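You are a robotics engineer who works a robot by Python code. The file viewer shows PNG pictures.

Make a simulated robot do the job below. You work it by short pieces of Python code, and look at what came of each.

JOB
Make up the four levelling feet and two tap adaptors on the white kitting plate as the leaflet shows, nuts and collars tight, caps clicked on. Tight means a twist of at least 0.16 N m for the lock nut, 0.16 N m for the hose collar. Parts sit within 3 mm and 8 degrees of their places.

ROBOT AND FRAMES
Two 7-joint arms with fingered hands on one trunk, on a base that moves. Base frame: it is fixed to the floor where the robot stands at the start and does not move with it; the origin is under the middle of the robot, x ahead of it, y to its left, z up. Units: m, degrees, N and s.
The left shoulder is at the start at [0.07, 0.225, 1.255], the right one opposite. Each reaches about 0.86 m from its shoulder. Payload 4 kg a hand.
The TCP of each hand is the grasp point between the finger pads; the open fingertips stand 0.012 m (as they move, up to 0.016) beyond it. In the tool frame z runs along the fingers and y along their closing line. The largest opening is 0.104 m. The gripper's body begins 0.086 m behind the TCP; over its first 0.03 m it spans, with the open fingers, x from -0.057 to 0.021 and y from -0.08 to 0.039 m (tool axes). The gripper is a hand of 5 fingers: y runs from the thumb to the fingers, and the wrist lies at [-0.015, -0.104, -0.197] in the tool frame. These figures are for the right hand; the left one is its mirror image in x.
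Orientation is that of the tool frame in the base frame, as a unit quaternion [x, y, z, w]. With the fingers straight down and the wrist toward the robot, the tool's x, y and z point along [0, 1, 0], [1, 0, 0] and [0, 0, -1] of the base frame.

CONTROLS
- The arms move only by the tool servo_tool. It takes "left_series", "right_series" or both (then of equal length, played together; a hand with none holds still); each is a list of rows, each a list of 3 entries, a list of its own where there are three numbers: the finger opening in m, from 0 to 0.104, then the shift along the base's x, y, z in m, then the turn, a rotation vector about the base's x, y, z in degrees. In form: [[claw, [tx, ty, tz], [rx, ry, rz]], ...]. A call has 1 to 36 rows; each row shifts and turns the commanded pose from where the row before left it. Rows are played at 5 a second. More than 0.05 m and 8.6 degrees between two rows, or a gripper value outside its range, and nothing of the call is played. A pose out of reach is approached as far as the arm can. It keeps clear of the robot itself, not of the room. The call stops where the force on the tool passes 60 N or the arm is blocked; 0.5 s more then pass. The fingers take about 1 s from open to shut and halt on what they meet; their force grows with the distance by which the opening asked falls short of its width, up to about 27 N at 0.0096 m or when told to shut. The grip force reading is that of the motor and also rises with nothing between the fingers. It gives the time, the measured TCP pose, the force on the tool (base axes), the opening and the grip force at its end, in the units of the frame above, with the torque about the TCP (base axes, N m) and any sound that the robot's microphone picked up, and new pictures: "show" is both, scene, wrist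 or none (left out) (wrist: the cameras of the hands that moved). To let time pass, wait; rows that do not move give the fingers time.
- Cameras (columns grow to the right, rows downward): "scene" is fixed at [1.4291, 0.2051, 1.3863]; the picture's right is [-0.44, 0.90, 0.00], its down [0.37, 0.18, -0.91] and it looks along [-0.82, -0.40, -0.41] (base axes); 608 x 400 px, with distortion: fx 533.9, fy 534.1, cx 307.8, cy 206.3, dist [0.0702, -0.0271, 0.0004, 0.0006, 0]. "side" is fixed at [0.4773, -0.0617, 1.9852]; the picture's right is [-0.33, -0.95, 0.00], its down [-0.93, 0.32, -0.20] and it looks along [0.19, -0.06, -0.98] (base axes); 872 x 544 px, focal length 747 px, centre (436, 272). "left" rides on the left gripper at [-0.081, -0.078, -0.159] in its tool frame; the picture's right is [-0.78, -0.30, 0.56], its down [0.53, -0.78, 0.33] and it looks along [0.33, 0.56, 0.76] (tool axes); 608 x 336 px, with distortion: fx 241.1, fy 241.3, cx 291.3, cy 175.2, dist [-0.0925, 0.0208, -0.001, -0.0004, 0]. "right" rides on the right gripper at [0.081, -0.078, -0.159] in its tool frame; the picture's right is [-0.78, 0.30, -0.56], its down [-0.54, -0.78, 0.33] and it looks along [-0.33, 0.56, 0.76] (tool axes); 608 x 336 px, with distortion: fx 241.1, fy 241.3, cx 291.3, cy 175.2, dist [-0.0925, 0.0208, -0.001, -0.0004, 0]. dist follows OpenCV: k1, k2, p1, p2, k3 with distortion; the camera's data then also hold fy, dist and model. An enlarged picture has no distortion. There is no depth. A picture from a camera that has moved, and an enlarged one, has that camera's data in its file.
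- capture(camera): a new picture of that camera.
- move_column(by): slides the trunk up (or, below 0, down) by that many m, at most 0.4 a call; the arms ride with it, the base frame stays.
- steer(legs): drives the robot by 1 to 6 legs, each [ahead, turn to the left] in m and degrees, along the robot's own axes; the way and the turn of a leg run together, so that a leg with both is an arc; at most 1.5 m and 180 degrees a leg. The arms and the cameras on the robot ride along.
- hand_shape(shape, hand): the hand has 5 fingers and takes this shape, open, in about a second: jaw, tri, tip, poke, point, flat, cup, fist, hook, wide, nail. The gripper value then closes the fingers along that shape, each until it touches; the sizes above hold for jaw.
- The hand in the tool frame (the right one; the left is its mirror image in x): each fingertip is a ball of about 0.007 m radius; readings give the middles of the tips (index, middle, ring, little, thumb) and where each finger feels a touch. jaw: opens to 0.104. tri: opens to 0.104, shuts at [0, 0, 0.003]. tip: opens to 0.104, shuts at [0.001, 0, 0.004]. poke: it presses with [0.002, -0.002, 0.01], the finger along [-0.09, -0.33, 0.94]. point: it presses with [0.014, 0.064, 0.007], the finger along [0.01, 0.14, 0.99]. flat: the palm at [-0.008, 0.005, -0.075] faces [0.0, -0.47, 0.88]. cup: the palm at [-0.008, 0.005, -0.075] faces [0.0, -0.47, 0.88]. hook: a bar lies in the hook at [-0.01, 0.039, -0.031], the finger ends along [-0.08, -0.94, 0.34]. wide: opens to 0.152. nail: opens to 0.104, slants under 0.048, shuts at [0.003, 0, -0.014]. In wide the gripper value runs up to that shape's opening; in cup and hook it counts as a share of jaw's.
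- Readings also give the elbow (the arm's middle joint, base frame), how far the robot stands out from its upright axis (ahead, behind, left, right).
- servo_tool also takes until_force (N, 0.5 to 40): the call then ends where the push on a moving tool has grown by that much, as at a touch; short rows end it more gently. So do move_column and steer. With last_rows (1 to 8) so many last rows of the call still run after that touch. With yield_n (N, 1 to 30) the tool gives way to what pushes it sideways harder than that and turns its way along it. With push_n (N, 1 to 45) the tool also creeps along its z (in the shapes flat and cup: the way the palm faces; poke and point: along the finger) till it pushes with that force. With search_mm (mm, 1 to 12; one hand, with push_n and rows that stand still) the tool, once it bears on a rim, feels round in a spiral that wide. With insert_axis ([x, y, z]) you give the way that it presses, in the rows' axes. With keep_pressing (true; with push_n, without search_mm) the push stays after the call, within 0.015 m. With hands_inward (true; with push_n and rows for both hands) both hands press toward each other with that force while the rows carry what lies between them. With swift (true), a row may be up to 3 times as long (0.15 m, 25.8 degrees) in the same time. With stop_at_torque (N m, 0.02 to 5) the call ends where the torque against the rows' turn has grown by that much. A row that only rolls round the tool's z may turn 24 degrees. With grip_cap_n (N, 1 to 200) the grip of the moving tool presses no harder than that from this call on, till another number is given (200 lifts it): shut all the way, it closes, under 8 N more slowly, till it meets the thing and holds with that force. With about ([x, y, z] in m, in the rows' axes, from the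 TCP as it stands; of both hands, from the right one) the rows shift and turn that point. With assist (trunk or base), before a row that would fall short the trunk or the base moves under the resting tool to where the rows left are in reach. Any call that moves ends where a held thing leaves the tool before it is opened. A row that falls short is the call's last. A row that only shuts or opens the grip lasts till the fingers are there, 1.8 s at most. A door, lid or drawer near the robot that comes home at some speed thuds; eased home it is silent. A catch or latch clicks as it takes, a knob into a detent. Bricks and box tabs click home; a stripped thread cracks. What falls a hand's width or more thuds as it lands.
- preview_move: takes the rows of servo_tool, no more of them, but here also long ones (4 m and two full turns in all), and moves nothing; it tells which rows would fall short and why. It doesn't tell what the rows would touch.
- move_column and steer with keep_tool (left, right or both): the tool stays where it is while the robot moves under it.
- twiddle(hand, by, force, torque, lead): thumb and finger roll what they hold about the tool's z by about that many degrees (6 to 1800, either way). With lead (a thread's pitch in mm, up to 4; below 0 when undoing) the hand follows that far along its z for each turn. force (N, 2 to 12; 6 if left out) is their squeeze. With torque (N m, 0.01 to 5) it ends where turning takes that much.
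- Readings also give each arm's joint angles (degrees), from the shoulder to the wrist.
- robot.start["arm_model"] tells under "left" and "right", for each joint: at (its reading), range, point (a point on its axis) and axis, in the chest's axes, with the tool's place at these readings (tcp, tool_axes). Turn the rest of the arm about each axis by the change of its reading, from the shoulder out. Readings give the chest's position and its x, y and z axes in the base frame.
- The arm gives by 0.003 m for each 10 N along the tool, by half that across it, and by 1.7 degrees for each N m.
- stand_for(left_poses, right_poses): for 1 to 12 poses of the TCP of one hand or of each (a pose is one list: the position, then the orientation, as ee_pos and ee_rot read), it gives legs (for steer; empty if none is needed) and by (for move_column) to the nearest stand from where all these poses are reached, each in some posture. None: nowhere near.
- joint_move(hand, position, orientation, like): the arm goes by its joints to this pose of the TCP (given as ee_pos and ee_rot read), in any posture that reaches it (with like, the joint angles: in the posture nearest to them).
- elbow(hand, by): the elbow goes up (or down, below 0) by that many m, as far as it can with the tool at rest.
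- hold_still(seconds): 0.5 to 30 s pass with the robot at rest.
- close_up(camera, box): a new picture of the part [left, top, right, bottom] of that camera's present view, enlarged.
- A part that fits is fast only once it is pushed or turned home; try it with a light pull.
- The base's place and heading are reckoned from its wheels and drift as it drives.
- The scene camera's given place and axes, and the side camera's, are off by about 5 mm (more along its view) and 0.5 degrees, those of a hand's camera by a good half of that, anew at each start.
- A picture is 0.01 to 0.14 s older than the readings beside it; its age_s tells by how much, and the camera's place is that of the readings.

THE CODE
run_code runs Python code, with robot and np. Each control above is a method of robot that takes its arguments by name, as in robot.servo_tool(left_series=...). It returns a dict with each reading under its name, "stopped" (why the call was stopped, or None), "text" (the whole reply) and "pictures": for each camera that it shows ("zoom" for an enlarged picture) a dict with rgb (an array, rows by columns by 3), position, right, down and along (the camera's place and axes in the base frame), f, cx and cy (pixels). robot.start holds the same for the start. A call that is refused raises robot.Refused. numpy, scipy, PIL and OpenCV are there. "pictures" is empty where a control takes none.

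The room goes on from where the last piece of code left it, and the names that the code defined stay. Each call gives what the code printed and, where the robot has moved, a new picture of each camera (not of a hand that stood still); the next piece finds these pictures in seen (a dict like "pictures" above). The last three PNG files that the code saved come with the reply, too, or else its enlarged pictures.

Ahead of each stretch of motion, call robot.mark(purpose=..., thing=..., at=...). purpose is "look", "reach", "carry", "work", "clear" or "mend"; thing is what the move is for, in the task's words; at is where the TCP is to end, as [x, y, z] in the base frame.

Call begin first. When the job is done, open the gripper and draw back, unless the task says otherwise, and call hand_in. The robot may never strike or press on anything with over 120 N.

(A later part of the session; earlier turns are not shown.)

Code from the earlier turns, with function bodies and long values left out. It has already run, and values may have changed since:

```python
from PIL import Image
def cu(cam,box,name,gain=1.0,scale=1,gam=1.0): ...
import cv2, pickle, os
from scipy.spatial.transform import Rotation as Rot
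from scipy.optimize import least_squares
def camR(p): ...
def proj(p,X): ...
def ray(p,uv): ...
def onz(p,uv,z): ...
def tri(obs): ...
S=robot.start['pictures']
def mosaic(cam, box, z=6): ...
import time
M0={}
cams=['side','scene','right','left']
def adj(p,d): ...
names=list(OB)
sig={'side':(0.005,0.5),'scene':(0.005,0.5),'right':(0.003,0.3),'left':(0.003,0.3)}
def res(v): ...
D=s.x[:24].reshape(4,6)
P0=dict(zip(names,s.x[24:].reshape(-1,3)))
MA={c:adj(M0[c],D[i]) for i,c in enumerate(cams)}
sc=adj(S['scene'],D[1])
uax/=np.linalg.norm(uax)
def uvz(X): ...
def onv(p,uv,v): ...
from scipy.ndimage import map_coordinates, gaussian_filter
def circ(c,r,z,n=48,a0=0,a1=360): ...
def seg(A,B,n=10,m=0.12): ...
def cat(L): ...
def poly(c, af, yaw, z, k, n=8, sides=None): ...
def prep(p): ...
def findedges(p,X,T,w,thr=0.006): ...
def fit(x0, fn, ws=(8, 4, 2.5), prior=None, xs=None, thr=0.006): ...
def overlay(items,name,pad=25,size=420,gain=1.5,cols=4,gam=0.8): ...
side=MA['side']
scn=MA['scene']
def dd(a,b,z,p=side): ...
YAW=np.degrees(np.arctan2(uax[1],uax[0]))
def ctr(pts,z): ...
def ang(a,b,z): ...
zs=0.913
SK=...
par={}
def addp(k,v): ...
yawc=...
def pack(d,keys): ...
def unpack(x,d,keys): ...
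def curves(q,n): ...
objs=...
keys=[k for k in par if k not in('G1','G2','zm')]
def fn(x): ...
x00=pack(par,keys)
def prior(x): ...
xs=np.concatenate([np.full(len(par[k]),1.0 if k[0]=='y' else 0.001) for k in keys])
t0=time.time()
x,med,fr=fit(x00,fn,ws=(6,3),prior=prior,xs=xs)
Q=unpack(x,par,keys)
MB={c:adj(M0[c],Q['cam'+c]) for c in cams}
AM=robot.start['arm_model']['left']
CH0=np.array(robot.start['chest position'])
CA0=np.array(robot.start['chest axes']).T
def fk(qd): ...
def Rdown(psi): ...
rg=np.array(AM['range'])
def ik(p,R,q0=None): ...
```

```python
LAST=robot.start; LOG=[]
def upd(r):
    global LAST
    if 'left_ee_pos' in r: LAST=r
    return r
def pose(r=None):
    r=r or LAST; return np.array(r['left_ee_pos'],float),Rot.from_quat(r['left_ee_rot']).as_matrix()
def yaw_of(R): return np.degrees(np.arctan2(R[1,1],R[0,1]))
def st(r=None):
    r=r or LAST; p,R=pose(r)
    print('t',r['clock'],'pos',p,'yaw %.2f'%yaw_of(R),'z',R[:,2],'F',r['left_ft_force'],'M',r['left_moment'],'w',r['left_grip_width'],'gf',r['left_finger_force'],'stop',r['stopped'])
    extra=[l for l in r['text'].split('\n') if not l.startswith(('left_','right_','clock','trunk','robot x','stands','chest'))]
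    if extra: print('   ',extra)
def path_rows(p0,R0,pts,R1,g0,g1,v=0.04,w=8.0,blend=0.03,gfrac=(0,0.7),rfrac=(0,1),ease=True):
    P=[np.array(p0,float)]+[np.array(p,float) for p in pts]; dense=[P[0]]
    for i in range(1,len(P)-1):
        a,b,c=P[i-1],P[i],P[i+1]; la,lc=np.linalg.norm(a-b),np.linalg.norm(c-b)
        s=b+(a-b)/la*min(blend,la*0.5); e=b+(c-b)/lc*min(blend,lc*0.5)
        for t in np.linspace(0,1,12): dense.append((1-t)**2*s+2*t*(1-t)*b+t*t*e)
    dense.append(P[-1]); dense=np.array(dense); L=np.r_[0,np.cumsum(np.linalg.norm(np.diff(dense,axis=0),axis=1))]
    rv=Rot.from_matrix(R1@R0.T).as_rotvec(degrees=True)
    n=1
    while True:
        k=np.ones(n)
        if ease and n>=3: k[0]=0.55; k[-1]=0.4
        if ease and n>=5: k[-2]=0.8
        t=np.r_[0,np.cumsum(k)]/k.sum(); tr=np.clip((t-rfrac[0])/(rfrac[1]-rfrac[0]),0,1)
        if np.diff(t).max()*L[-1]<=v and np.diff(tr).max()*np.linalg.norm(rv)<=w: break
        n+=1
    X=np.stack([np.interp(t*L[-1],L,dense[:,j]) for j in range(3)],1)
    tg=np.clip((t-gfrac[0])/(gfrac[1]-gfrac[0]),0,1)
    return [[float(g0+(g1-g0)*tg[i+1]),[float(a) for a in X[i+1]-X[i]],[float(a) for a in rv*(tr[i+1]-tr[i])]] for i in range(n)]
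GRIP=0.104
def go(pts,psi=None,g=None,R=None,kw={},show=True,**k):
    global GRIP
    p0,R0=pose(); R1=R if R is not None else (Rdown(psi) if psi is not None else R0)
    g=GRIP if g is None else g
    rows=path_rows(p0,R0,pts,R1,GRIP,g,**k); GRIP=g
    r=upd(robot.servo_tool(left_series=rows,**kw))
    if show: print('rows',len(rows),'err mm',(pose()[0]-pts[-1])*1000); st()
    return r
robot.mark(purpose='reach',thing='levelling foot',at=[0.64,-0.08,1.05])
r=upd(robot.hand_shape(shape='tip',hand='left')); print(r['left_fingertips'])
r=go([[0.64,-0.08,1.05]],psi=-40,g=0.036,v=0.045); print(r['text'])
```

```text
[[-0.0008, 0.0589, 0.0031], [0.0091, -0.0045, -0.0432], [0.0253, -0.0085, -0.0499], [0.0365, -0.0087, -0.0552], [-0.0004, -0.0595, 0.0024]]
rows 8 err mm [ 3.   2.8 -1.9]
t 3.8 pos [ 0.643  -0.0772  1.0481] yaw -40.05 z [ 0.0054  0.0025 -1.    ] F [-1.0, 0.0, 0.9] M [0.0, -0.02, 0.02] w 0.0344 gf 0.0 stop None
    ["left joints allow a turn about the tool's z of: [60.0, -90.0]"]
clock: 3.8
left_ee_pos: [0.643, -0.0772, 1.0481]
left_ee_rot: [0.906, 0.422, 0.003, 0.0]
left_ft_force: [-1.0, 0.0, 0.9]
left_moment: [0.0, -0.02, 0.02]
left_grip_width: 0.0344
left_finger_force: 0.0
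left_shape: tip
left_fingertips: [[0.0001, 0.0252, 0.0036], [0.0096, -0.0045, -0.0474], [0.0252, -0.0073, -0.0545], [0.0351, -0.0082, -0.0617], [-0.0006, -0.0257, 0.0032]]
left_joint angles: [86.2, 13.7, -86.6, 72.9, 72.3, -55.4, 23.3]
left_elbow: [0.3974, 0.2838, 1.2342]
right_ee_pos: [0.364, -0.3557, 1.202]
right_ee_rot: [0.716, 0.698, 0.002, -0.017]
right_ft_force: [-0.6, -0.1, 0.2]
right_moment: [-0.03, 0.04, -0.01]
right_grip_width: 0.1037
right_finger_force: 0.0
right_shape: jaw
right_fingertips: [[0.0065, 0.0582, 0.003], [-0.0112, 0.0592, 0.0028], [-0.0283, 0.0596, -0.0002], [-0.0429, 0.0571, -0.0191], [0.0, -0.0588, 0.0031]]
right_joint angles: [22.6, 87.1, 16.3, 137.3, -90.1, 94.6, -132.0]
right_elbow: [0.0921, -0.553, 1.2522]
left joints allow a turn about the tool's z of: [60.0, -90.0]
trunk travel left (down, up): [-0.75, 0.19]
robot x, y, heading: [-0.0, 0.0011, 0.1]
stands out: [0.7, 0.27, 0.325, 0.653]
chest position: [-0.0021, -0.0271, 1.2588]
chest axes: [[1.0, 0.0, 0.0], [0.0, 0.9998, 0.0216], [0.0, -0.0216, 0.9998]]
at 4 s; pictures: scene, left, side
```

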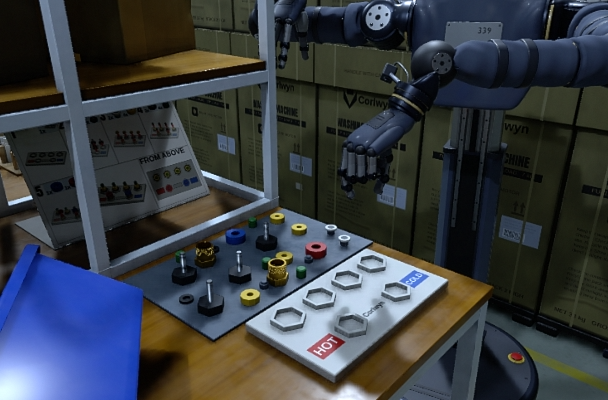

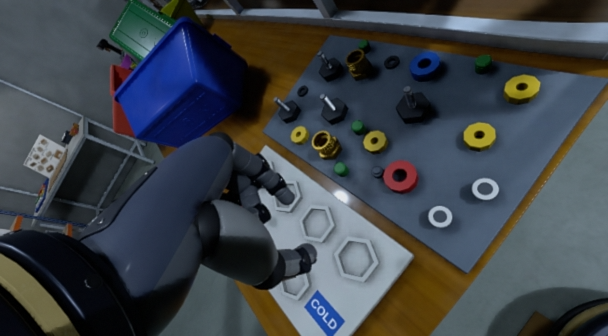

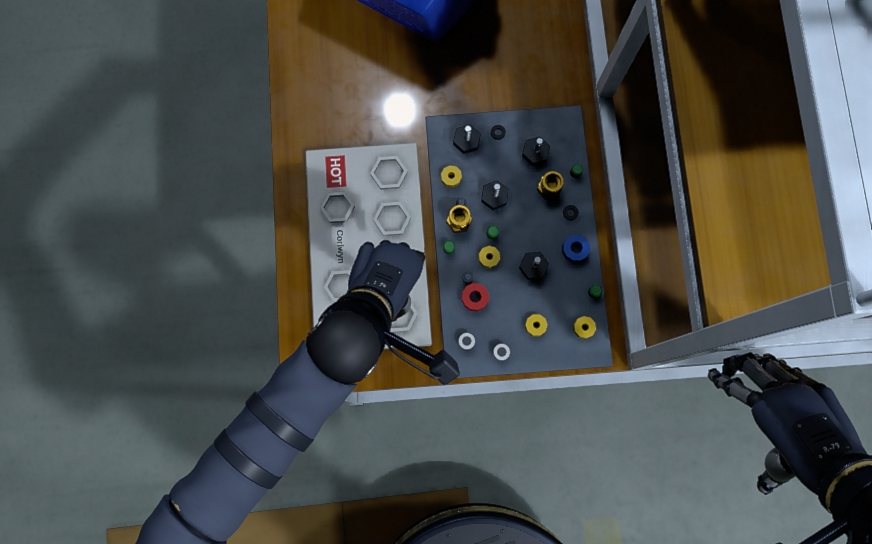

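```python
def T_of(p):
    T=np.eye(4); U,_,Vt=np.linalg.svd(camR(p).T); T[:3,:3]=U@Vt; T[:3,3]=p['position']; return T
def withT(p,T):
    q=dict(p); q['position']=T[:3,3]; q['right'],q['down'],q['along']=T[:3,:3].T; return q
def Tv(d):
    T=np.eye(4); T[:3,:3]=Rot.from_rotvec(d[3:6]).as_matrix(); T[:3,3]=d[:3]; return T
def vT(T): return np.r_[T[:3,3],Rot.from_matrix(T[:3,:3]).as_rotvec()]
def zoom(cam,box): 
    p=robot.close_up(camera=cam,box=[float(b) for b in box])['pictures']['zoom']; prep(p); return p
DM=np.linalg.inv(T_of(M0['left']))@T_of(MB['left']); print('mount',vT(DM))
r=robot.capture(camera='left'); print([k for k in r if k!='pictures']); print(r['text'])
pl=r['pictures']['left']; print({k:v for k,v in pl.items() if k!='rgb'}); print({k:v for k,v in seen['left'].items() if k!='rgb'})
p,R=pose(); Tt=np.eye(4); Tt[:3,:3]=R; Tt[:3,3]=p
print(np.linalg.inv(Tt)@T_of(pl))
p_,R_=pose(robot.start); Tt0=np.eye(4); Tt0[:3,:3]=R_; Tt0[:3,3]=p_
print(np.linalg.inv(Tt0)@T_of(S['left']))
Z1=[zoom('left',b) for b in ([260,20,560,186],[260,160,560,326])]
def fitcam(pics,T0,cv,ws=(14,7,3.5,2),pr=None):
    def fn(d): T=T0@Tv(d); return [(withT(p,T),cv) for p in pics]
    d,med,fr=fit(np.zeros(6),fn,ws=ws,xs=np.full(6,1e-3),prior=pr); return T0@Tv(d),med,fr
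cv=cat([curves(Q,n) for n in objs if n not in('H','SH','SC','S1')])
T1,med,fr=fitcam(Z1,T_of(Z1[0])@DM,cv); print(med,fr,vT(np.linalg.inv(T_of(Z1[0]))@T1))
def draw(p,cv,name,k=2,gain=1.4):
    im=cv2.resize((255*np.clip(p['rgb']/255.*gain,0,1)**0.8).astype(np.uint8),None,fx=k,fy=k,interpolation=cv2.INTER_CUBIC)
    if cv is not None:
        for q in (proj(p,cv[0])+0.5)*k-0.5:
            if abs(q).max()<1e4: cv2.circle(im,(int(q[0]*16),int(q[1]*16)),18,(255,0,255),-1,cv2.LINE_AA,4)
    if name: Image.fromarray(im).save(name)
    return im
Image.fromarray(np.vstack([draw(withT(p,T1),cv,None) for p in Z1])).save('a.png')
cu('scene',[325,55,465,215],'b.png',2,2);
```

```text
mount [ 0.0012 -0.0017  0.0038  0.0004 -0.0013 -0.0006]
['stopped', 'text', 'taken']
taken
{'position': array([ 0.529 , -0.0873,  1.2081]), 'right': array([-0.7236, -0.4041, -0.5595]), 'down': array([-0.2489,  0.909 , -0.3344]), 'along': array([ 0.6437, -0.1028, -0.7583]), 'f': 241.1, 'cx': 291.3, 'cy': 175.2, 'fy': 241.3, 'dist': array([-0.0925,  0.0208, -0.001 , -0.0004,  0.    ]), 'model': 'radial', 'age_s': 0.038}
{'position': array([ 0.529 , -0.0873,  1.2081]), 'right': array([-0.7236, -0.4041, -0.5595]), 'down': array([-0.2489,  0.909 , -0.3344]), 'along': array([ 0.6437, -0.1028, -0.7583]), 'f': 241.1, 'cx': 291.3, 'cy': 175.2, 'fy': 241.3, 'dist': array([-0.0925,  0.0208, -0.001 , -0.0004,  0.    ]), 'model': 'radial', 'age_s': 0.038}
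[[-0.778   0.5338  0.3314 -0.0802]
 [-0.2954 -0.7762  0.557  -0.0804]
 [ 0.5546  0.3354  0.7616 -0.1606]
 [ 0.      0.      0.      1.    ]]
[[-0.7747  0.5366  0.3345 -0.0795]
 [-0.2968 -0.7758  0.5568 -0.0785]
 [ 0.5583  0.3321  0.7603 -0.1598]
 [ 0.      0.      0.      1.    ]]
0.1784332716995113 0.9726984126984127 [-0.0006 -0.0012  0.005  -0.0013 -0.0015  0.0005]
at 4 s; pictures: a.png, b.png
```

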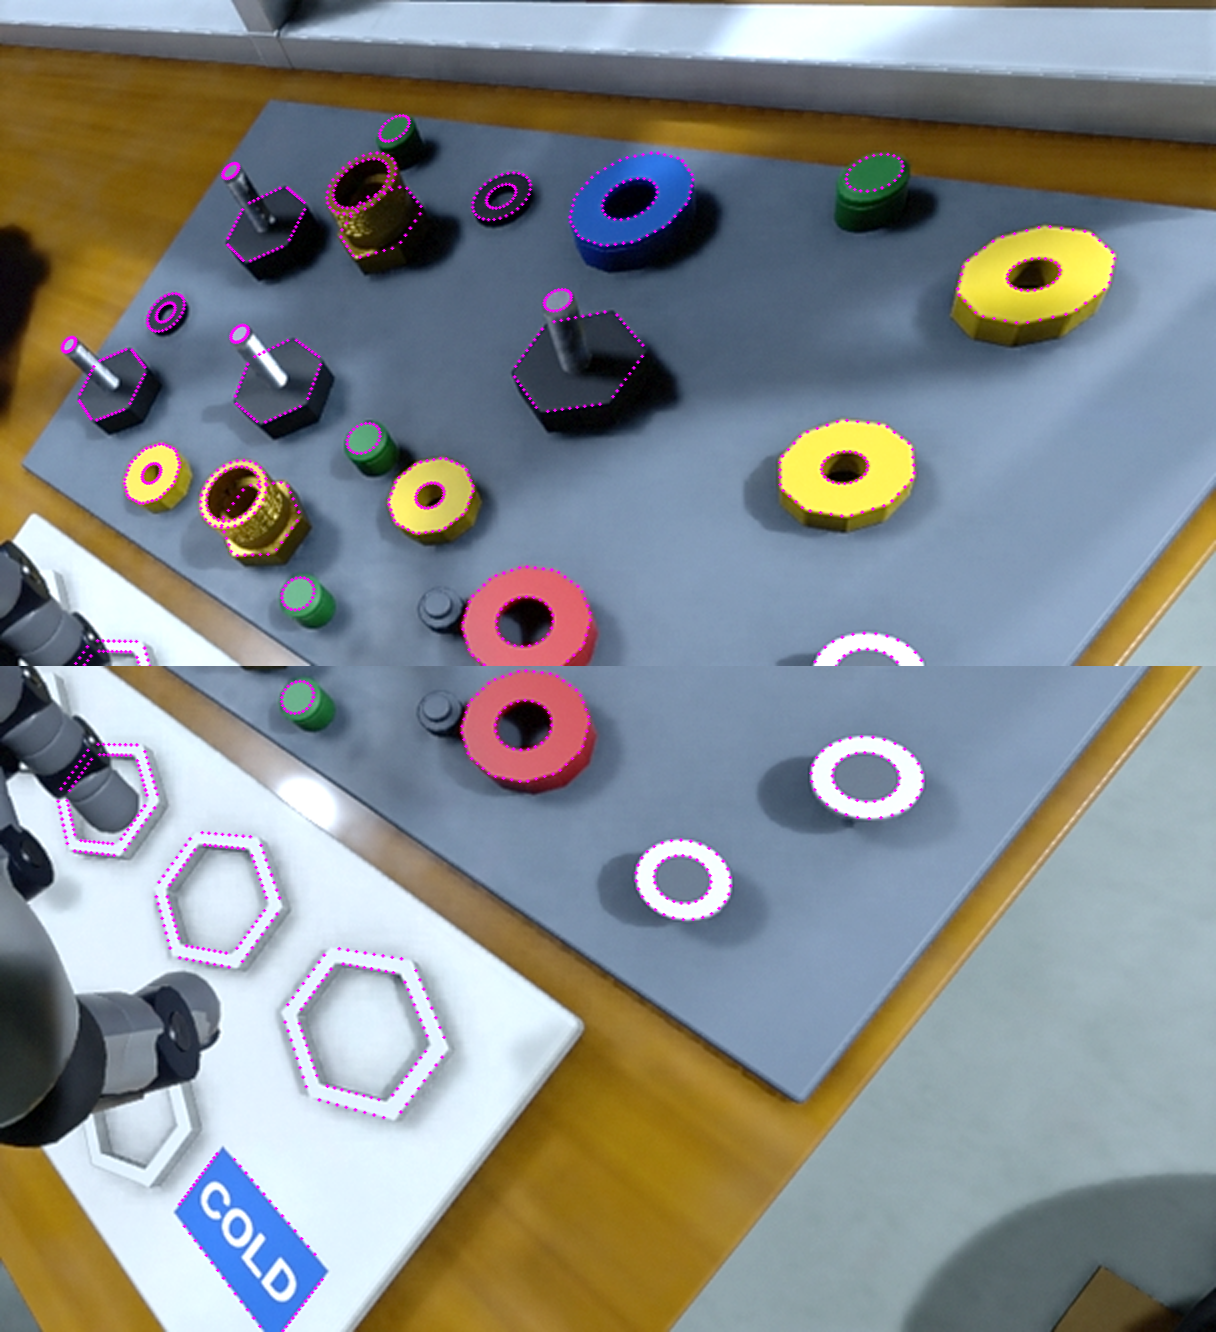

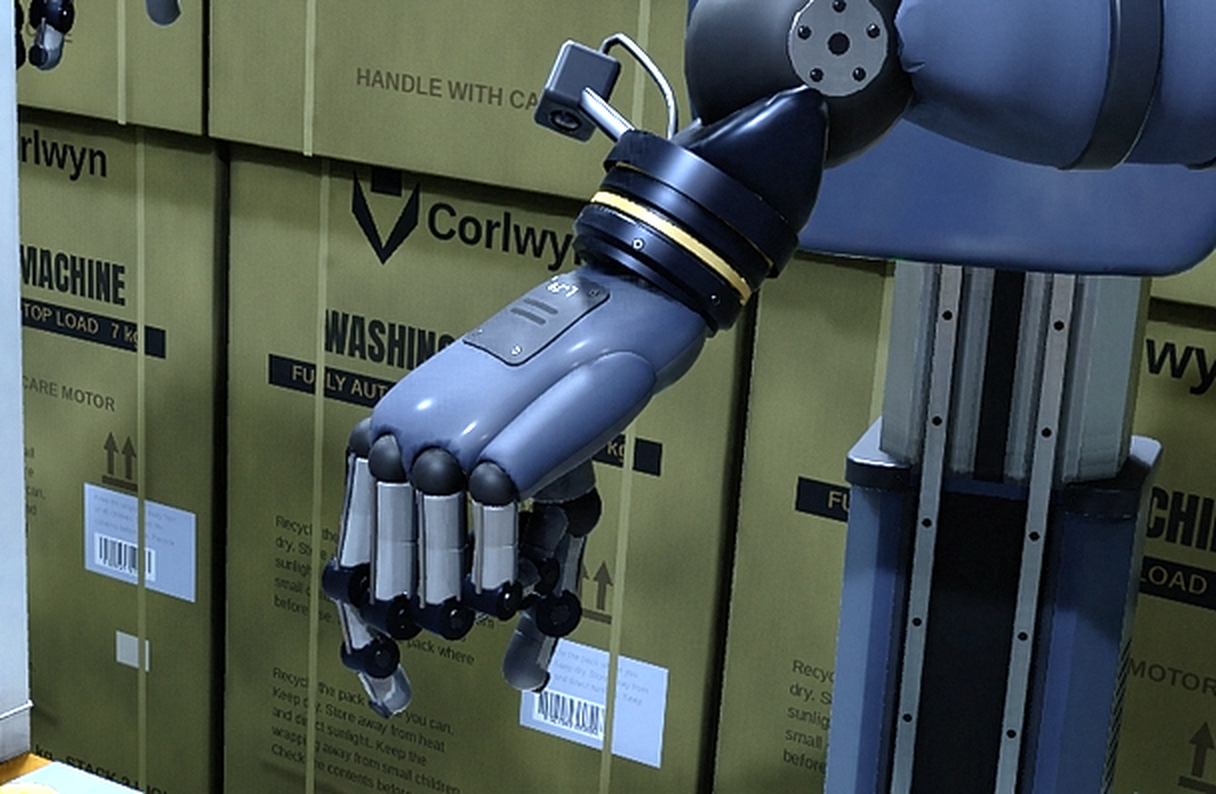

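```python
CAL=[dict(nom=T_of(M0['left']),fit=T_of(MB['left']),tool=Tt0,drv=0),dict(nom=T_of(Z1[0]),fit=T1,tool=Tt,drv=0)]
def SC(p): return withT(p,T_of(MB['scene']))
def SD(p): return withT(p,T_of(MB['side']))
pz=SC(cu('scene',[325,55,465,215],None))
def ontoolx(p,uv,x,Tt):
    d=Tt[:3,:3].T@ray(p,uv); o=Tt[:3,:3].T@(p['position']-Tt[:3,3]); return o+d*(x-o[0])/d[0]
for nm,uv,x in [('idx tip',(391,693),0),('thumb tip',(524,668),0),('idx dip',(377,657),0),('idx pip',(347,583),-.005),('mid pip',(400,622),.016),('ring pip',(450,621),.033),('little pip',(506,600),.05),('little dip',(545,572),.045),('thumb ip',(562,612),0.004),('little mcp',(493,483),.048)]: print(nm,ontoolx(pz,np.array(uv)/2,x,Tt))
robot.mark(purpose='reach',thing='levelling foot',at=[0.64,-0.08,1.05])
r=upd(robot.steer(legs=[[0,-38],[0.16,0]],keep_tool='left')); print(r['text'])
```

```text
idx tip [0.     0.0229 0.0061]
thumb tip [ 0.     -0.0281  0.0051]
idx dip [ 0.      0.0287 -0.0077]
idx pip [-0.005   0.038  -0.0333]
mid pip [ 0.016   0.0294 -0.0257]
ring pip [ 0.033   0.0207 -0.0307]
little pip [ 0.05    0.0109 -0.0421]
little dip [ 0.045  -0.0059 -0.0473]
thumb ip [ 0.004  -0.0393 -0.0149]
little mcp [ 0.048   0.0166 -0.0803]
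clock: 13.7
left_ee_pos: [0.6479, -0.0558, 1.0465]
left_ee_rot: [0.9, 0.436, -0.002, 0.0]
left_ft_force: [0.5, 0.7, -0.6]
left_moment: [-0.05, -0.01, 0.02]
left_grip_width: 0.0344
left_finger_force: 0.0
left_shape: tip
left_fingertips: [[0.0001, 0.0252, 0.0036], [0.0096, -0.0045, -0.0474], [0.0252, -0.0073, -0.0545], [0.0351, -0.0082, -0.0617], [-0.0006, -0.0257, 0.0032]]
left_joint angles: [84.3, 99.3, -86.4, 142.8, 61.4, -61.0, 49.2]
left_elbow: [0.4845, 0.333, 1.2576]
right_ee_pos: [0.2179, -0.597, 1.2026]
right_ee_rot: [0.899, 0.438, 0.002, -0.02]
right_ft_force: [-0.7, 0.6, -0.4]
right_moment: [0.04, -0.04, 0.01]
right_grip_width: 0.1037
right_finger_force: 0.1
right_shape: jaw
right_fingertips: [[0.0065, 0.0582, 0.003], [-0.0112, 0.0592, 0.0028], [-0.0283, 0.0596, -0.0002], [-0.0429, 0.0571, -0.0191], [0.0, -0.0588, 0.0031]]
right_joint angles: [23.4, 73.5, 25.4, 136.3, -92.7, 110.1, -137.5]
right_elbow: [-0.0918, -0.6048, 1.1828]
trunk travel left (down, up): [-0.748, 0.192]
robot x, y, heading: [0.1317, -0.0918, -35.8]
stands out: [0.445, 0.269, 0.622, 0.62]
chest position: [0.1452, -0.1044, 1.255]
chest axes: [[0.8074, -0.5898, -0.0141], [0.5898, 0.8075, -0.0002], [0.0115, -0.0082, 0.9999]]
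at 14 s; pictures: scene, right, left, side, 088_zoom.png
```

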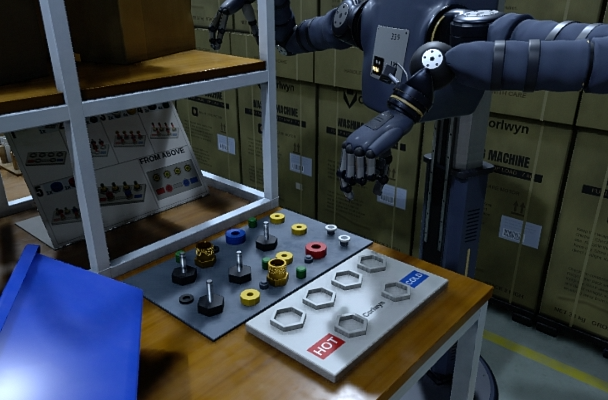

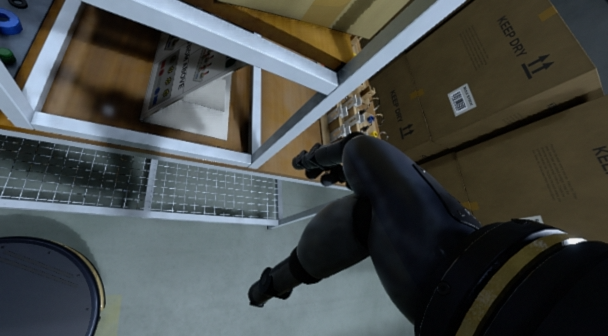

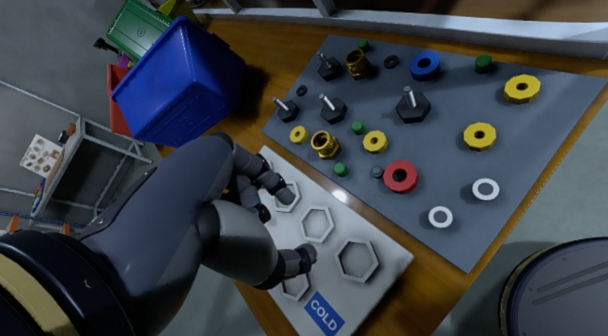

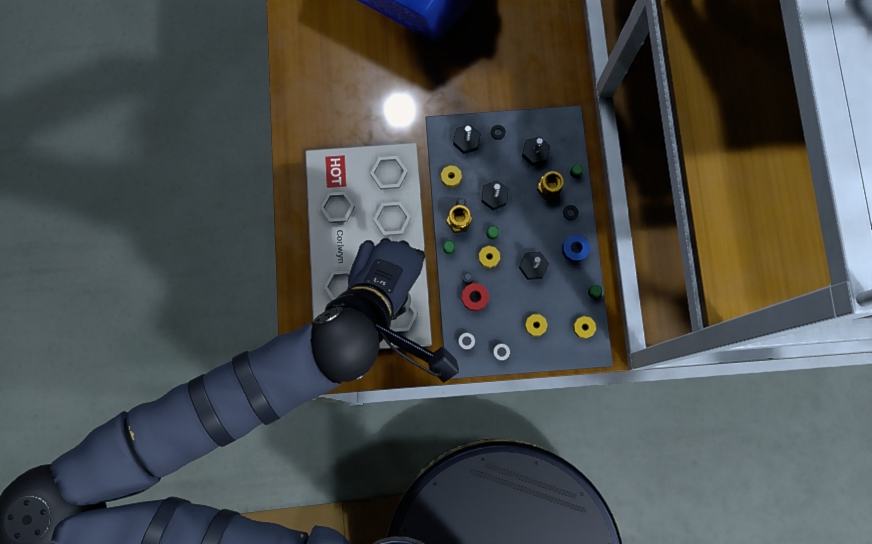

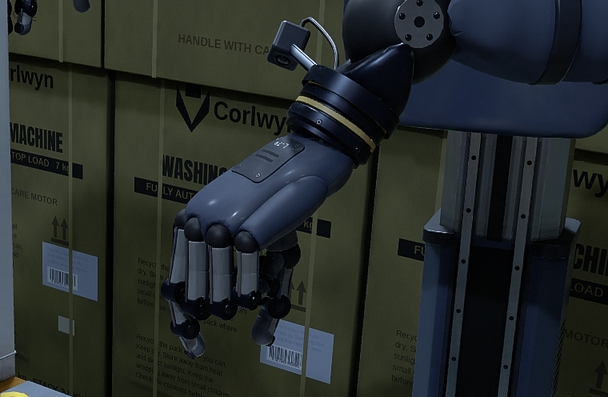

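```python
def Ttool(r=None):
    p,R=pose(r); T=np.eye(4); T[:3,:3]=R; T[:3,3]=p; return T
Z2=[zoom('left',b) for b in ([260,20,560,186],[260,160,560,326])]
T2,med,fr=fitcam(Z2,T1,cv); print(med,fr,vT(np.linalg.inv(T1)@T2))
CAL.append(dict(nom=T_of(Z2[0]),fit=T2,tool=Ttool(),drv=1))
DM=np.linalg.inv(T_of(Z1[0]))@T1
WB=T2@np.linalg.inv(DM)@np.linalg.inv(T_of(Z2[0])); print(vT(WB),np.degrees(vT(WB)[3:]))
for c in CAL: print(vT(np.linalg.inv(c['tool'])@c['nom']))
Rn=np.array([[-0.78,-0.30,0.56],[0.53,-0.78,0.33],[0.33,0.56,0.76]]).T; print(Rot.from_matrix(Rn).as_rotvec())
r=robot.close_up(camera='right',box=[120,20,280,150]); Image.fromarray((255*(r['pictures']['zoom']['rgb']/255.)**0.6).astype(np.uint8)).resize((1216,672)).save('a.png')
```

```text
0.18564499385752264 0.9700446144040791 [-0.0016 -0.001   0.0023 -0.002   0.0075  0.0017]
[-0.0023 -0.0004  0.0008 -0.0011  0.0005 -0.0343] [-0.0643  0.0293 -1.9669]
[-0.0795 -0.0785 -0.1598 -0.6753 -0.6724 -2.5043]
[-0.0802 -0.0804 -0.1606 -0.6701 -0.6749 -2.5079]
[-0.0812 -0.0788 -0.1601 -0.6771 -0.6697 -2.5065]
[-0.6721 -0.6721 -2.5072]
at 14 s; pictures: a.png
```

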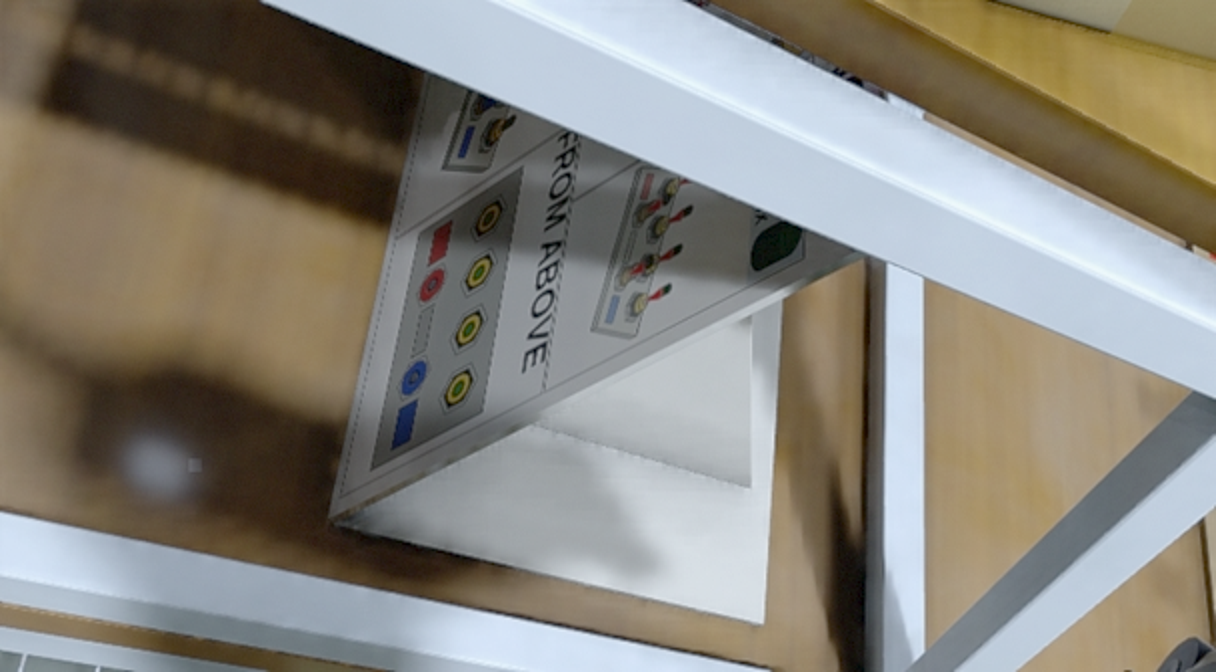

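```python
TCn=np.eye(4); TCn[:3,:3]=Rot.from_rotvec([-0.674,-0.672,-2.5065]).as_matrix(); TCn[:3,3]=[-0.081,-0.078,-0.159]
TC=TCn@DM
TW=T2@np.linalg.inv(TC); print(TW[:3,3],yaw_of(TW[:3,:3]),TW[:3,2])
def xf(T,X): return np.asarray(X)@T[:3,:3].T+T[:3,3]
def xfc(T,c): return xf(T,c[0]),c[1]@T[:3,:3].T
def sph(p,c,r,n=36):
    d=c-p['position']; d/=np.linalg.norm(d); a=np.cross(d,[0,0,1.]); a/=np.linalg.norm(a); b=np.cross(d,a); t=np.linspace(0,2*np.pi,n,endpoint=False)[:,None]
    return c+r*(a*np.cos(t)+b*np.sin(t)),-a*np.sin(t)+b*np.cos(t)
def boxat(cam,X,z=6):
    base={'scene':SC(S['scene']),'side':SD(S['side'])}[cam]; uv=proj(base,X); H,W=base['rgb'].shape[:2]; w,h=W/z,H/z
    x=np.clip(uv[0]-w/2,0,W-w); y=np.clip(uv[1]-h/2,0,H-h); return [x,y,x+w,y+h]
def zscene(X,z=6): return SC(zoom('scene',boxat('scene',X,z)))
def zside(X,z=6): return SD(zoom('side',boxat('side',X,z)))
ps=zscene(TW[:3,3]+[0,0,0.02]); ph=withT(zoom('left',[205,175,375,270]),T2)
tips=xf(TW,np.array(LAST['left_fingertips'])[[0,4]])
Image.fromarray(np.vstack([draw(p,cat([sph(p,t,0.007) for t in tips]),None) for p in (ps,ph)])).save('a.png')
```

```text
[ 0.6433 -0.0763  1.0483] -40.20916339237591 [-0.0034 -0.0003 -1.    ]
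at 14 s; pictures: a.png
```

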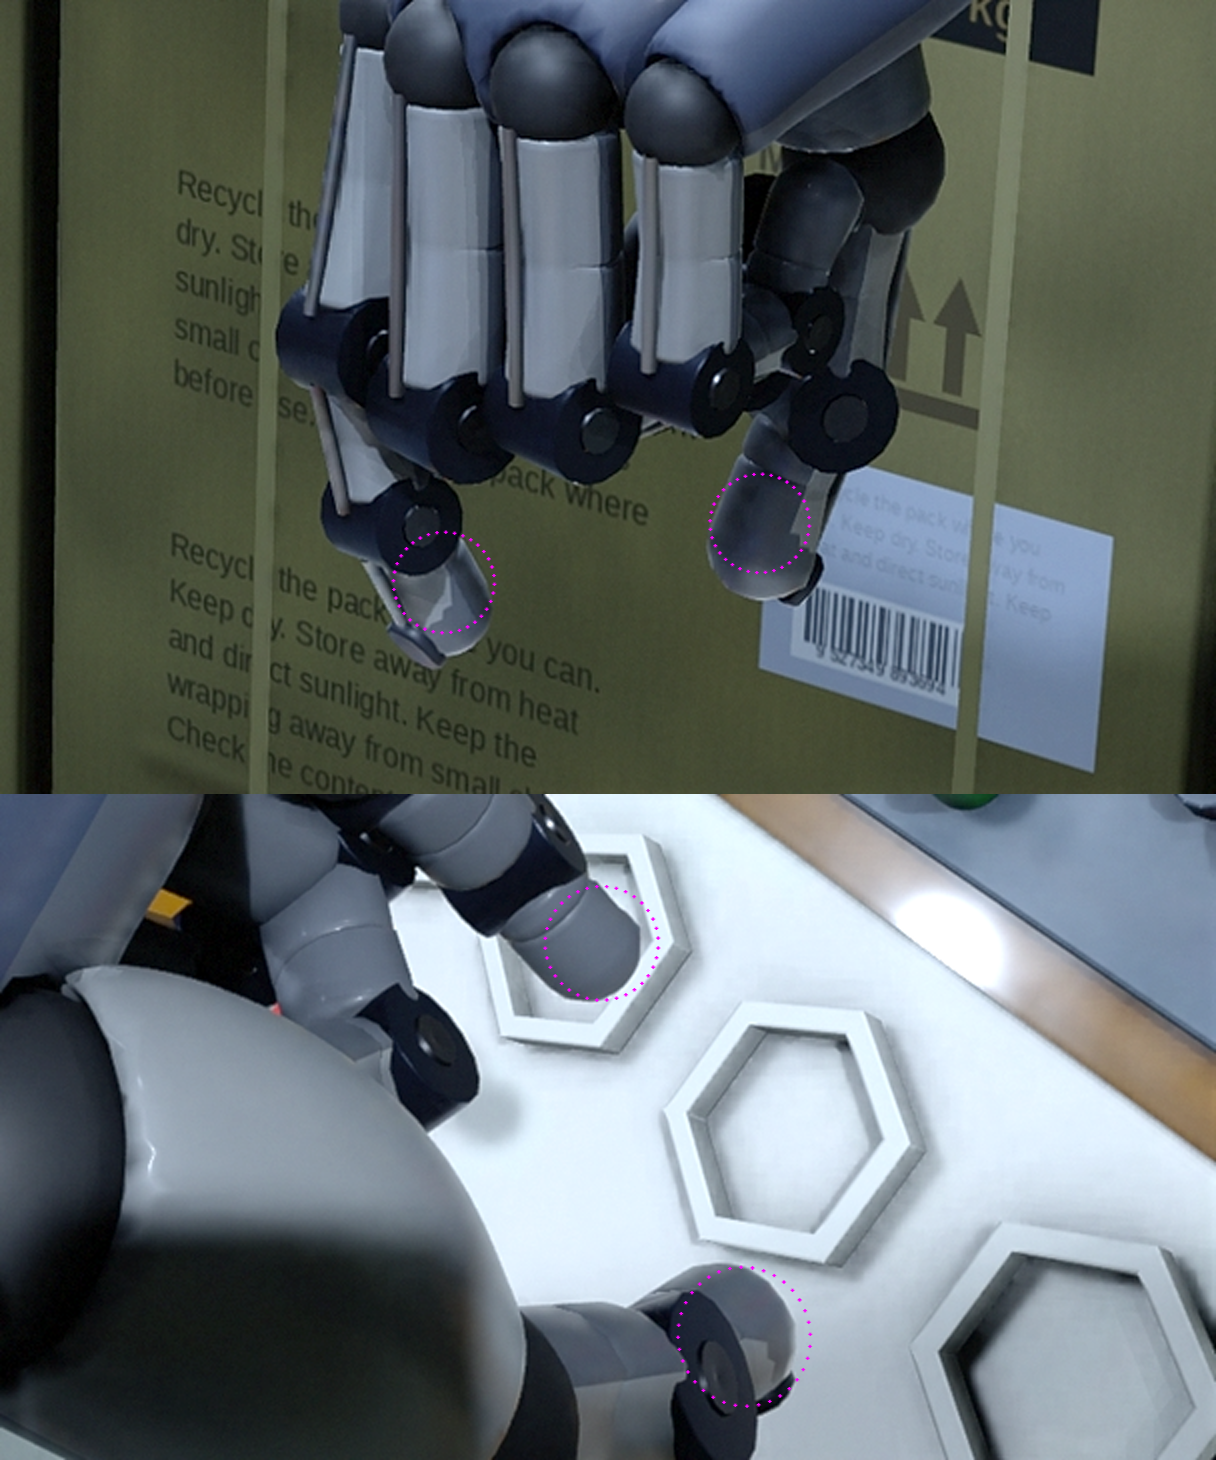

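```python
ti=tri([(ps,np.array([443,607])/2-.25),(ph,np.array([590,154])/2-.25)]); tt=tri([(ps,np.array([759,548])/2-.25),(ph,np.array([732,537])/2-.25)])
inv=np.linalg.inv
print(ti,tt); print(xf(inv(TW),[ti[0],tt[0]]), np.array(LAST['left_fingertips'])[[0,4]])
def arc(p,c,r,a0,a1,n=24):
    # silhouette arc, angles in the image (0=right, 90=down)
    d=c-p['position']; d/=np.linalg.norm(d); a=p['right']-d*(d@p['right']); a/=np.linalg.norm(a); b=np.cross(d,a); t=np.radians(np.linspace(a0,a1,n))[:,None]
    return c+r*(a*np.cos(t)+b*np.sin(t)),-a*np.sin(t)+b*np.cos(t)
def fn(x): return [(ps,arc(ps,x[:3],x[6],-20,85)),(ph,arc(ph,x[:3],x[6],-20,140)),(ps,arc(ps,x[3:6],x[7],70,200)),(ph,arc(ph,x[3:6],x[7],-120,20))]
x,med,fr=fit(np.r_[ti[0],tt[0],.0065,.007],fn,ws=(4,3,2),xs=np.full(8,1e-3)); print(x,med,fr); print(xf(inv(TW),x[:6].reshape(2,3)))
o=fn(x); Image.fromarray(np.vstack([draw(ps,cat([o[0][1],o[2][1]]),None),draw(ph,cat([o[1][1],o[3][1]]),None)])).save('a.png')
```

```text
(array([ 0.6657, -0.0913,  1.0423]), [np.float64(8.529555275726948e-05), np.float64(8.529555275750462e-05)]) (array([ 0.6261, -0.0593,  1.0425]), [np.float64(0.00021078701714688234), np.float64(0.00021078701714687825)])
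[[ 0.003   0.0268  0.0059]
 [ 0.002  -0.0241  0.0058]] [[ 0.0001  0.0252  0.0036]
 [-0.0006 -0.0257  0.0032]]
[ 0.6665 -0.0914  1.0423  0.6267 -0.0584  1.0434  0.0068  0.0079] 0.2607366681854211 0.9361702127659575
[[ 0.0035  0.0275  0.0059]
 [ 0.0031 -0.0242  0.0049]]
at 14 s; pictures: a.png
```

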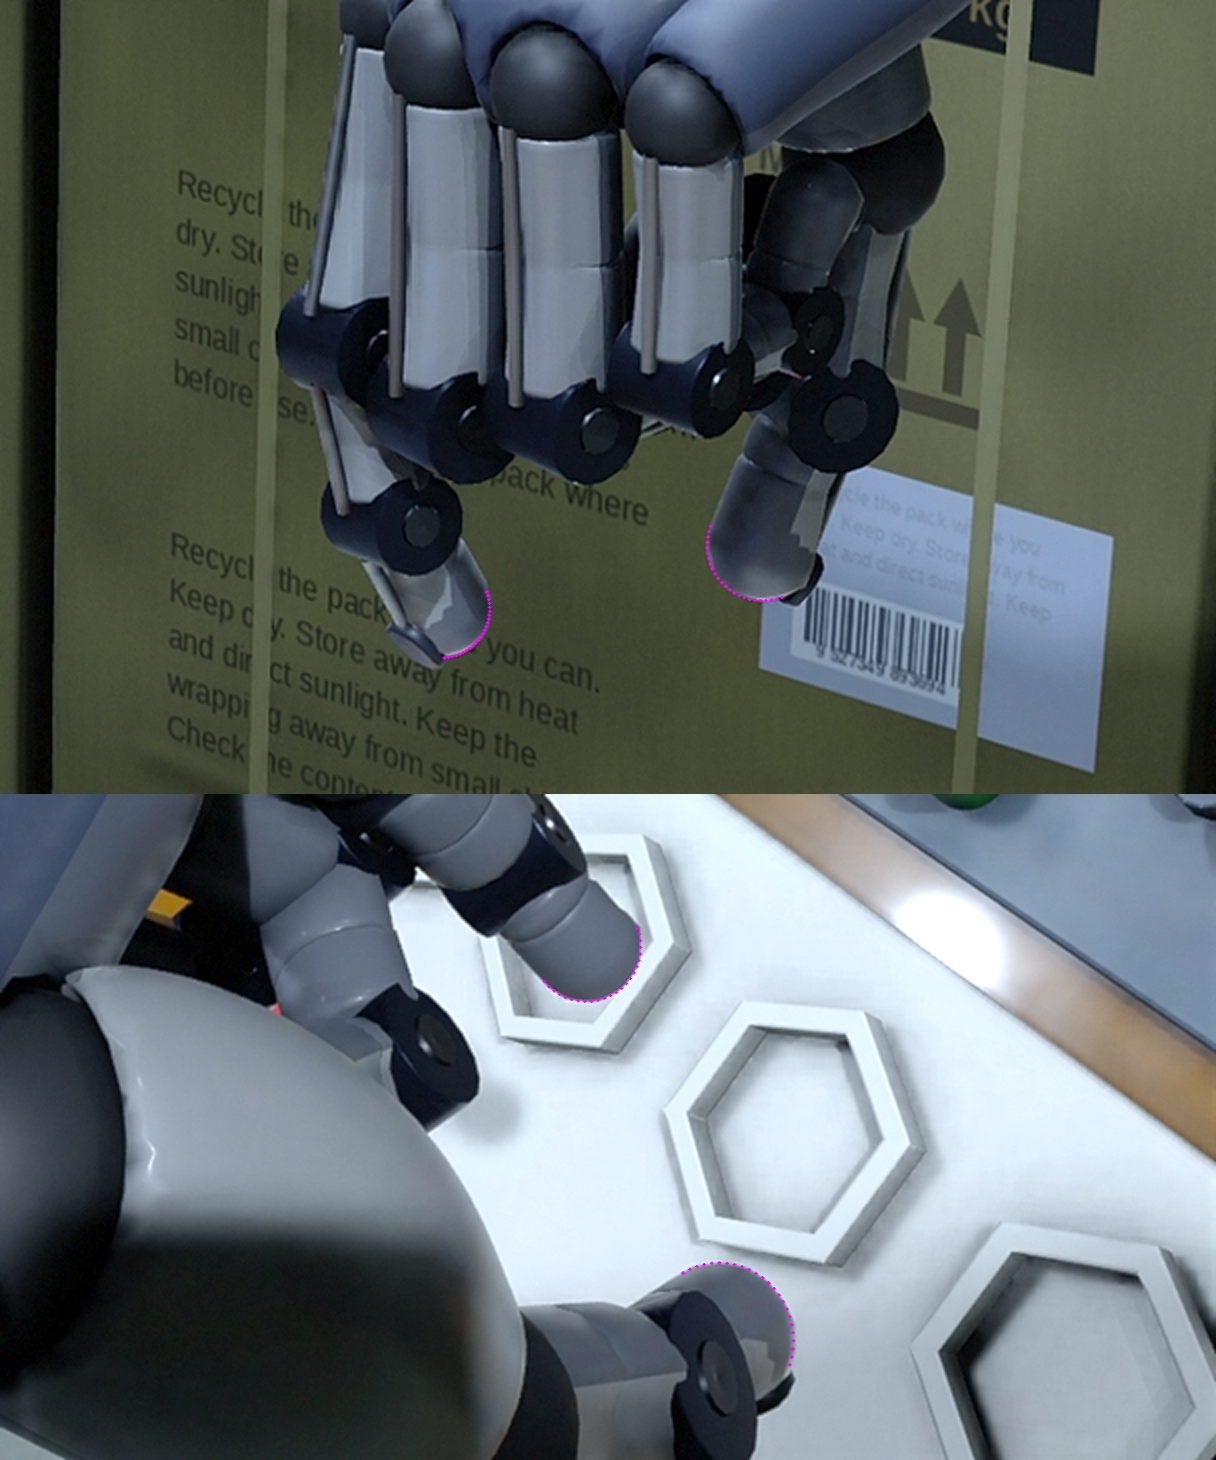

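```python
TC=Tv(np.r_[-0.0034,-0.0018,-0.002,0,0,0])@TCn@DM
for c in CAL:
    T=c['fit']@inv(TC); print(T[:3,3],round(yaw_of(T[:3,:3]),2),T[:3,2],'reading',c['tool'][:3,3],round(yaw_of(c['tool'][:3,:3]),2),c['tool'][:3,2])
# mat outline (top edge) and plate outline
sB=MB['side']
matc=np.array([onz(sB,uv,0.893) for uv in [(783,129),(1717,63),(1904,1625),(908,1701)]])
plc=np.array([onz(sB,uv,0.9045) for uv in [(65,334),(729,287),(820,1498),(119,1551)]])
print([uvz(p) for p in matc],[uvz(p) for p in plc])
def quad(V,n=30): return cat([seg(V[i],V[(i+1)%4],n,0.05) for i in range(4)])
PRESENT=set(objs)
EXTRA={}
TIPBOX=[205,160,375,255]
# mask of the hand in the raw hand-camera picture
HANDPOLY=np.array([(0,215),(80,215),(150,150),(225,125),(262,145),(303,190),(300,205),(275,215),(275,240),(320,238),(322,270),(270,295),(215,280),(160,336),(0,336)],np.float32)
def visible(T,cv,extra=None):
    p=withT(S['left'],T); zc=(cv[0]-T[:3,3])@T[:3,2]; c=(cv[0]-T[:3,3])@T[:3,:3]
    uv=proj(p,cv[0]); ok=(zc>0.03)&(np.hypot(c[:,0],c[:,1])<1.7*zc)&(uv[:,0]>0)&(uv[:,0]<608)&(uv[:,1]>0)&(uv[:,1]<336)
    ok&=np.array([cv2.pointPolygonTest(HANDPOLY,(float(a),float(b)),False)<0 for a,b in uv])
    if extra is not None: ok&=np.linalg.norm(uv-extra[0],axis=1)>extra[1]
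    return cv[0][ok],cv[1][ok]
def model(): return cat([curves(Q,n) for n in objs if n in PRESENT]+list(EXTRA.values()))
TWc=T2@inv(TC); WB=T2@inv(DM)@inv(T_of(Z2[0]))
RWB=Rot.from_euler('z',-1.97,degrees=True).as_matrix()
def locate(held=None,name=None,boxes=([240,0,608,200],[200,130,570,336]),show=True):
    global TWc,WB,ZL,TCAM
    ZL=[zoom('left',b) for b in boxes]; nom=T_of(ZL[0]); T0=WB@nom@DM
    ex=None if held is None else (np.array([300,225]),held)
    cv=visible(T0,model(),ex)
    T,med,fr=fitcam(ZL,T0,cv,ws=(7,4,2.5,2))
    d=(T@inv(TC))[:3,3]-(T0@inv(TC))[:3,3]; dp=(T@inv(TC))[:3,3]-TWc[:3,3]
    TCAM=T; TWc=T@inv(TC); WB=T@inv(DM)@inv(nom)
    CAL.append(dict(nom=nom,fit=T,tool=Ttool(),drv=1))
    if show: print('loc n=%d med %.2f fr %.2f'%(len(cv[0]),med,fr),'tool',TWc[:3,3],'yaw %.2f'%yaw_of(TWc[:3,:3]),TWc[:3,2],'vs camreading',(d*1000).round(1),'vs commanded',(dp*1000).round(1))
    if name: Image.fromarray(np.vstack([draw(withT(p,T),cv,None) for p in ZL])).save(name)
    return TWc
def toB(X): return [round(float(a),4) for a in xf(WBinv(),X)]
def WBinv(): return Ttool()@inv(TWc)
def mv(pts,psi=None,g=None,R=None,kw={},tail=[],show=True,**k):
    global GRIP,TWc
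    p0,R0=TWc[:3,3].copy(),TWc[:3,:3].copy(); R1=R if R is not None else (Rdown(psi) if psi is not None else R0)
    g=GRIP if g is None else g
    rows=path_rows(p0,R0,pts,R1,GRIP,g,**k)+tail
    rows=[[r[0],[float(a) for a in RWB.T@r[1]],[float(a) for a in RWB.T@r[2]]] for r in rows]
    GRIP=rows[-1][0]; b=Ttool()
    r=upd(robot.servo_tool(left_series=rows,**kw))
    if r['stopped'] or 'until_force' in kw or 'push_n' in kw: TWc=TWc.copy(); TWc[:3,3]=p0+RWB@(Ttool()[:3,3]-b[:3,3]); TWc[:3,:3]=R1
    else: TWc=np.eye(4); TWc[:3,:3]=R1; TWc[:3,3]=pts[-1]+sum((np.array(t[1]) for t in tail),np.zeros(3))
    if show: print('rows',len(rows),end=' '); st()
    return r
def mark(purpose,thing,X): robot.mark(purpose=purpose,thing=thing,at=toB(np.array(X,float)))
PIN=np.array([-0.0004,0.0003,0.0035])  # pinch centre in the tool frame
def tcp_for(X,psi,off=None): return np.array(X,float)-Rdown(psi)@(PIN if off is None else off)
psi=-60
tg=tcp_for(np.r_[Q['F4'],0.933],psi)
mark('reach','levelling foot',tg)
mv([tg+[0,0.03,0.06],tg+[0,0,0.028]],psi=psi,g=0.028,v=0.04)
locate(name='a.png')
```

```text
[0.4325 0.0788 1.1365] 0.06 [ 0.0049  0.0031 -1.    ] reading [0.4314 0.0761 1.1374] 0.16 [ 0.0028  0.0028 -1.    ]
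[ 0.6451 -0.0742  1.0476] -40.06 [ 0.0041 -0.001  -1.    ] reading [ 0.643  -0.0772  1.0481] -40.05 [ 0.0054  0.0025 -1.    ]
[ 0.6468 -0.0749  1.0462] -40.21 [-0.0034 -0.0003 -1.    ] reading [ 0.6479 -0.0558  1.0465] -38.3 [-0.0036 -0.0017 -1.    ]
[array([0.9388, 0.0446, 0.893 ]), array([ 0.9385, -0.1989,  0.893 ]), array([ 0.5335, -0.1984,  0.893 ]), array([0.5337, 0.044 , 0.893 ])] [array([0.8927, 0.2308, 0.9045]), array([0.8924, 0.0616, 0.9045]), array([0.5831, 0.0616, 0.9045]), array([0.5832, 0.2309, 0.9045])]
rows 7 t 16.1 pos [ 0.6464 -0.2512  0.9674] yaw -58.09 z [ 0.0014  0.0025 -1.    ] F [0.1, 0.4, -0.3] M [-0.02, -0.02, -0.01] w 0.0288 gf 0.1 stop None
    ["left joints allow a turn about the tool's z of: [200.0, -130.0]"]
loc n=530 med 0.16 fr 0.96 tool [ 0.6397 -0.2705  0.9653] yaw -59.96 [ 0.0024  0.0001 -1.    ] vs camreading [ 0.8  0.7 -2.2] vs commanded [-1.4 -0.8  0.8]
at 16 s; pictures: scene, left, side, a.png
```

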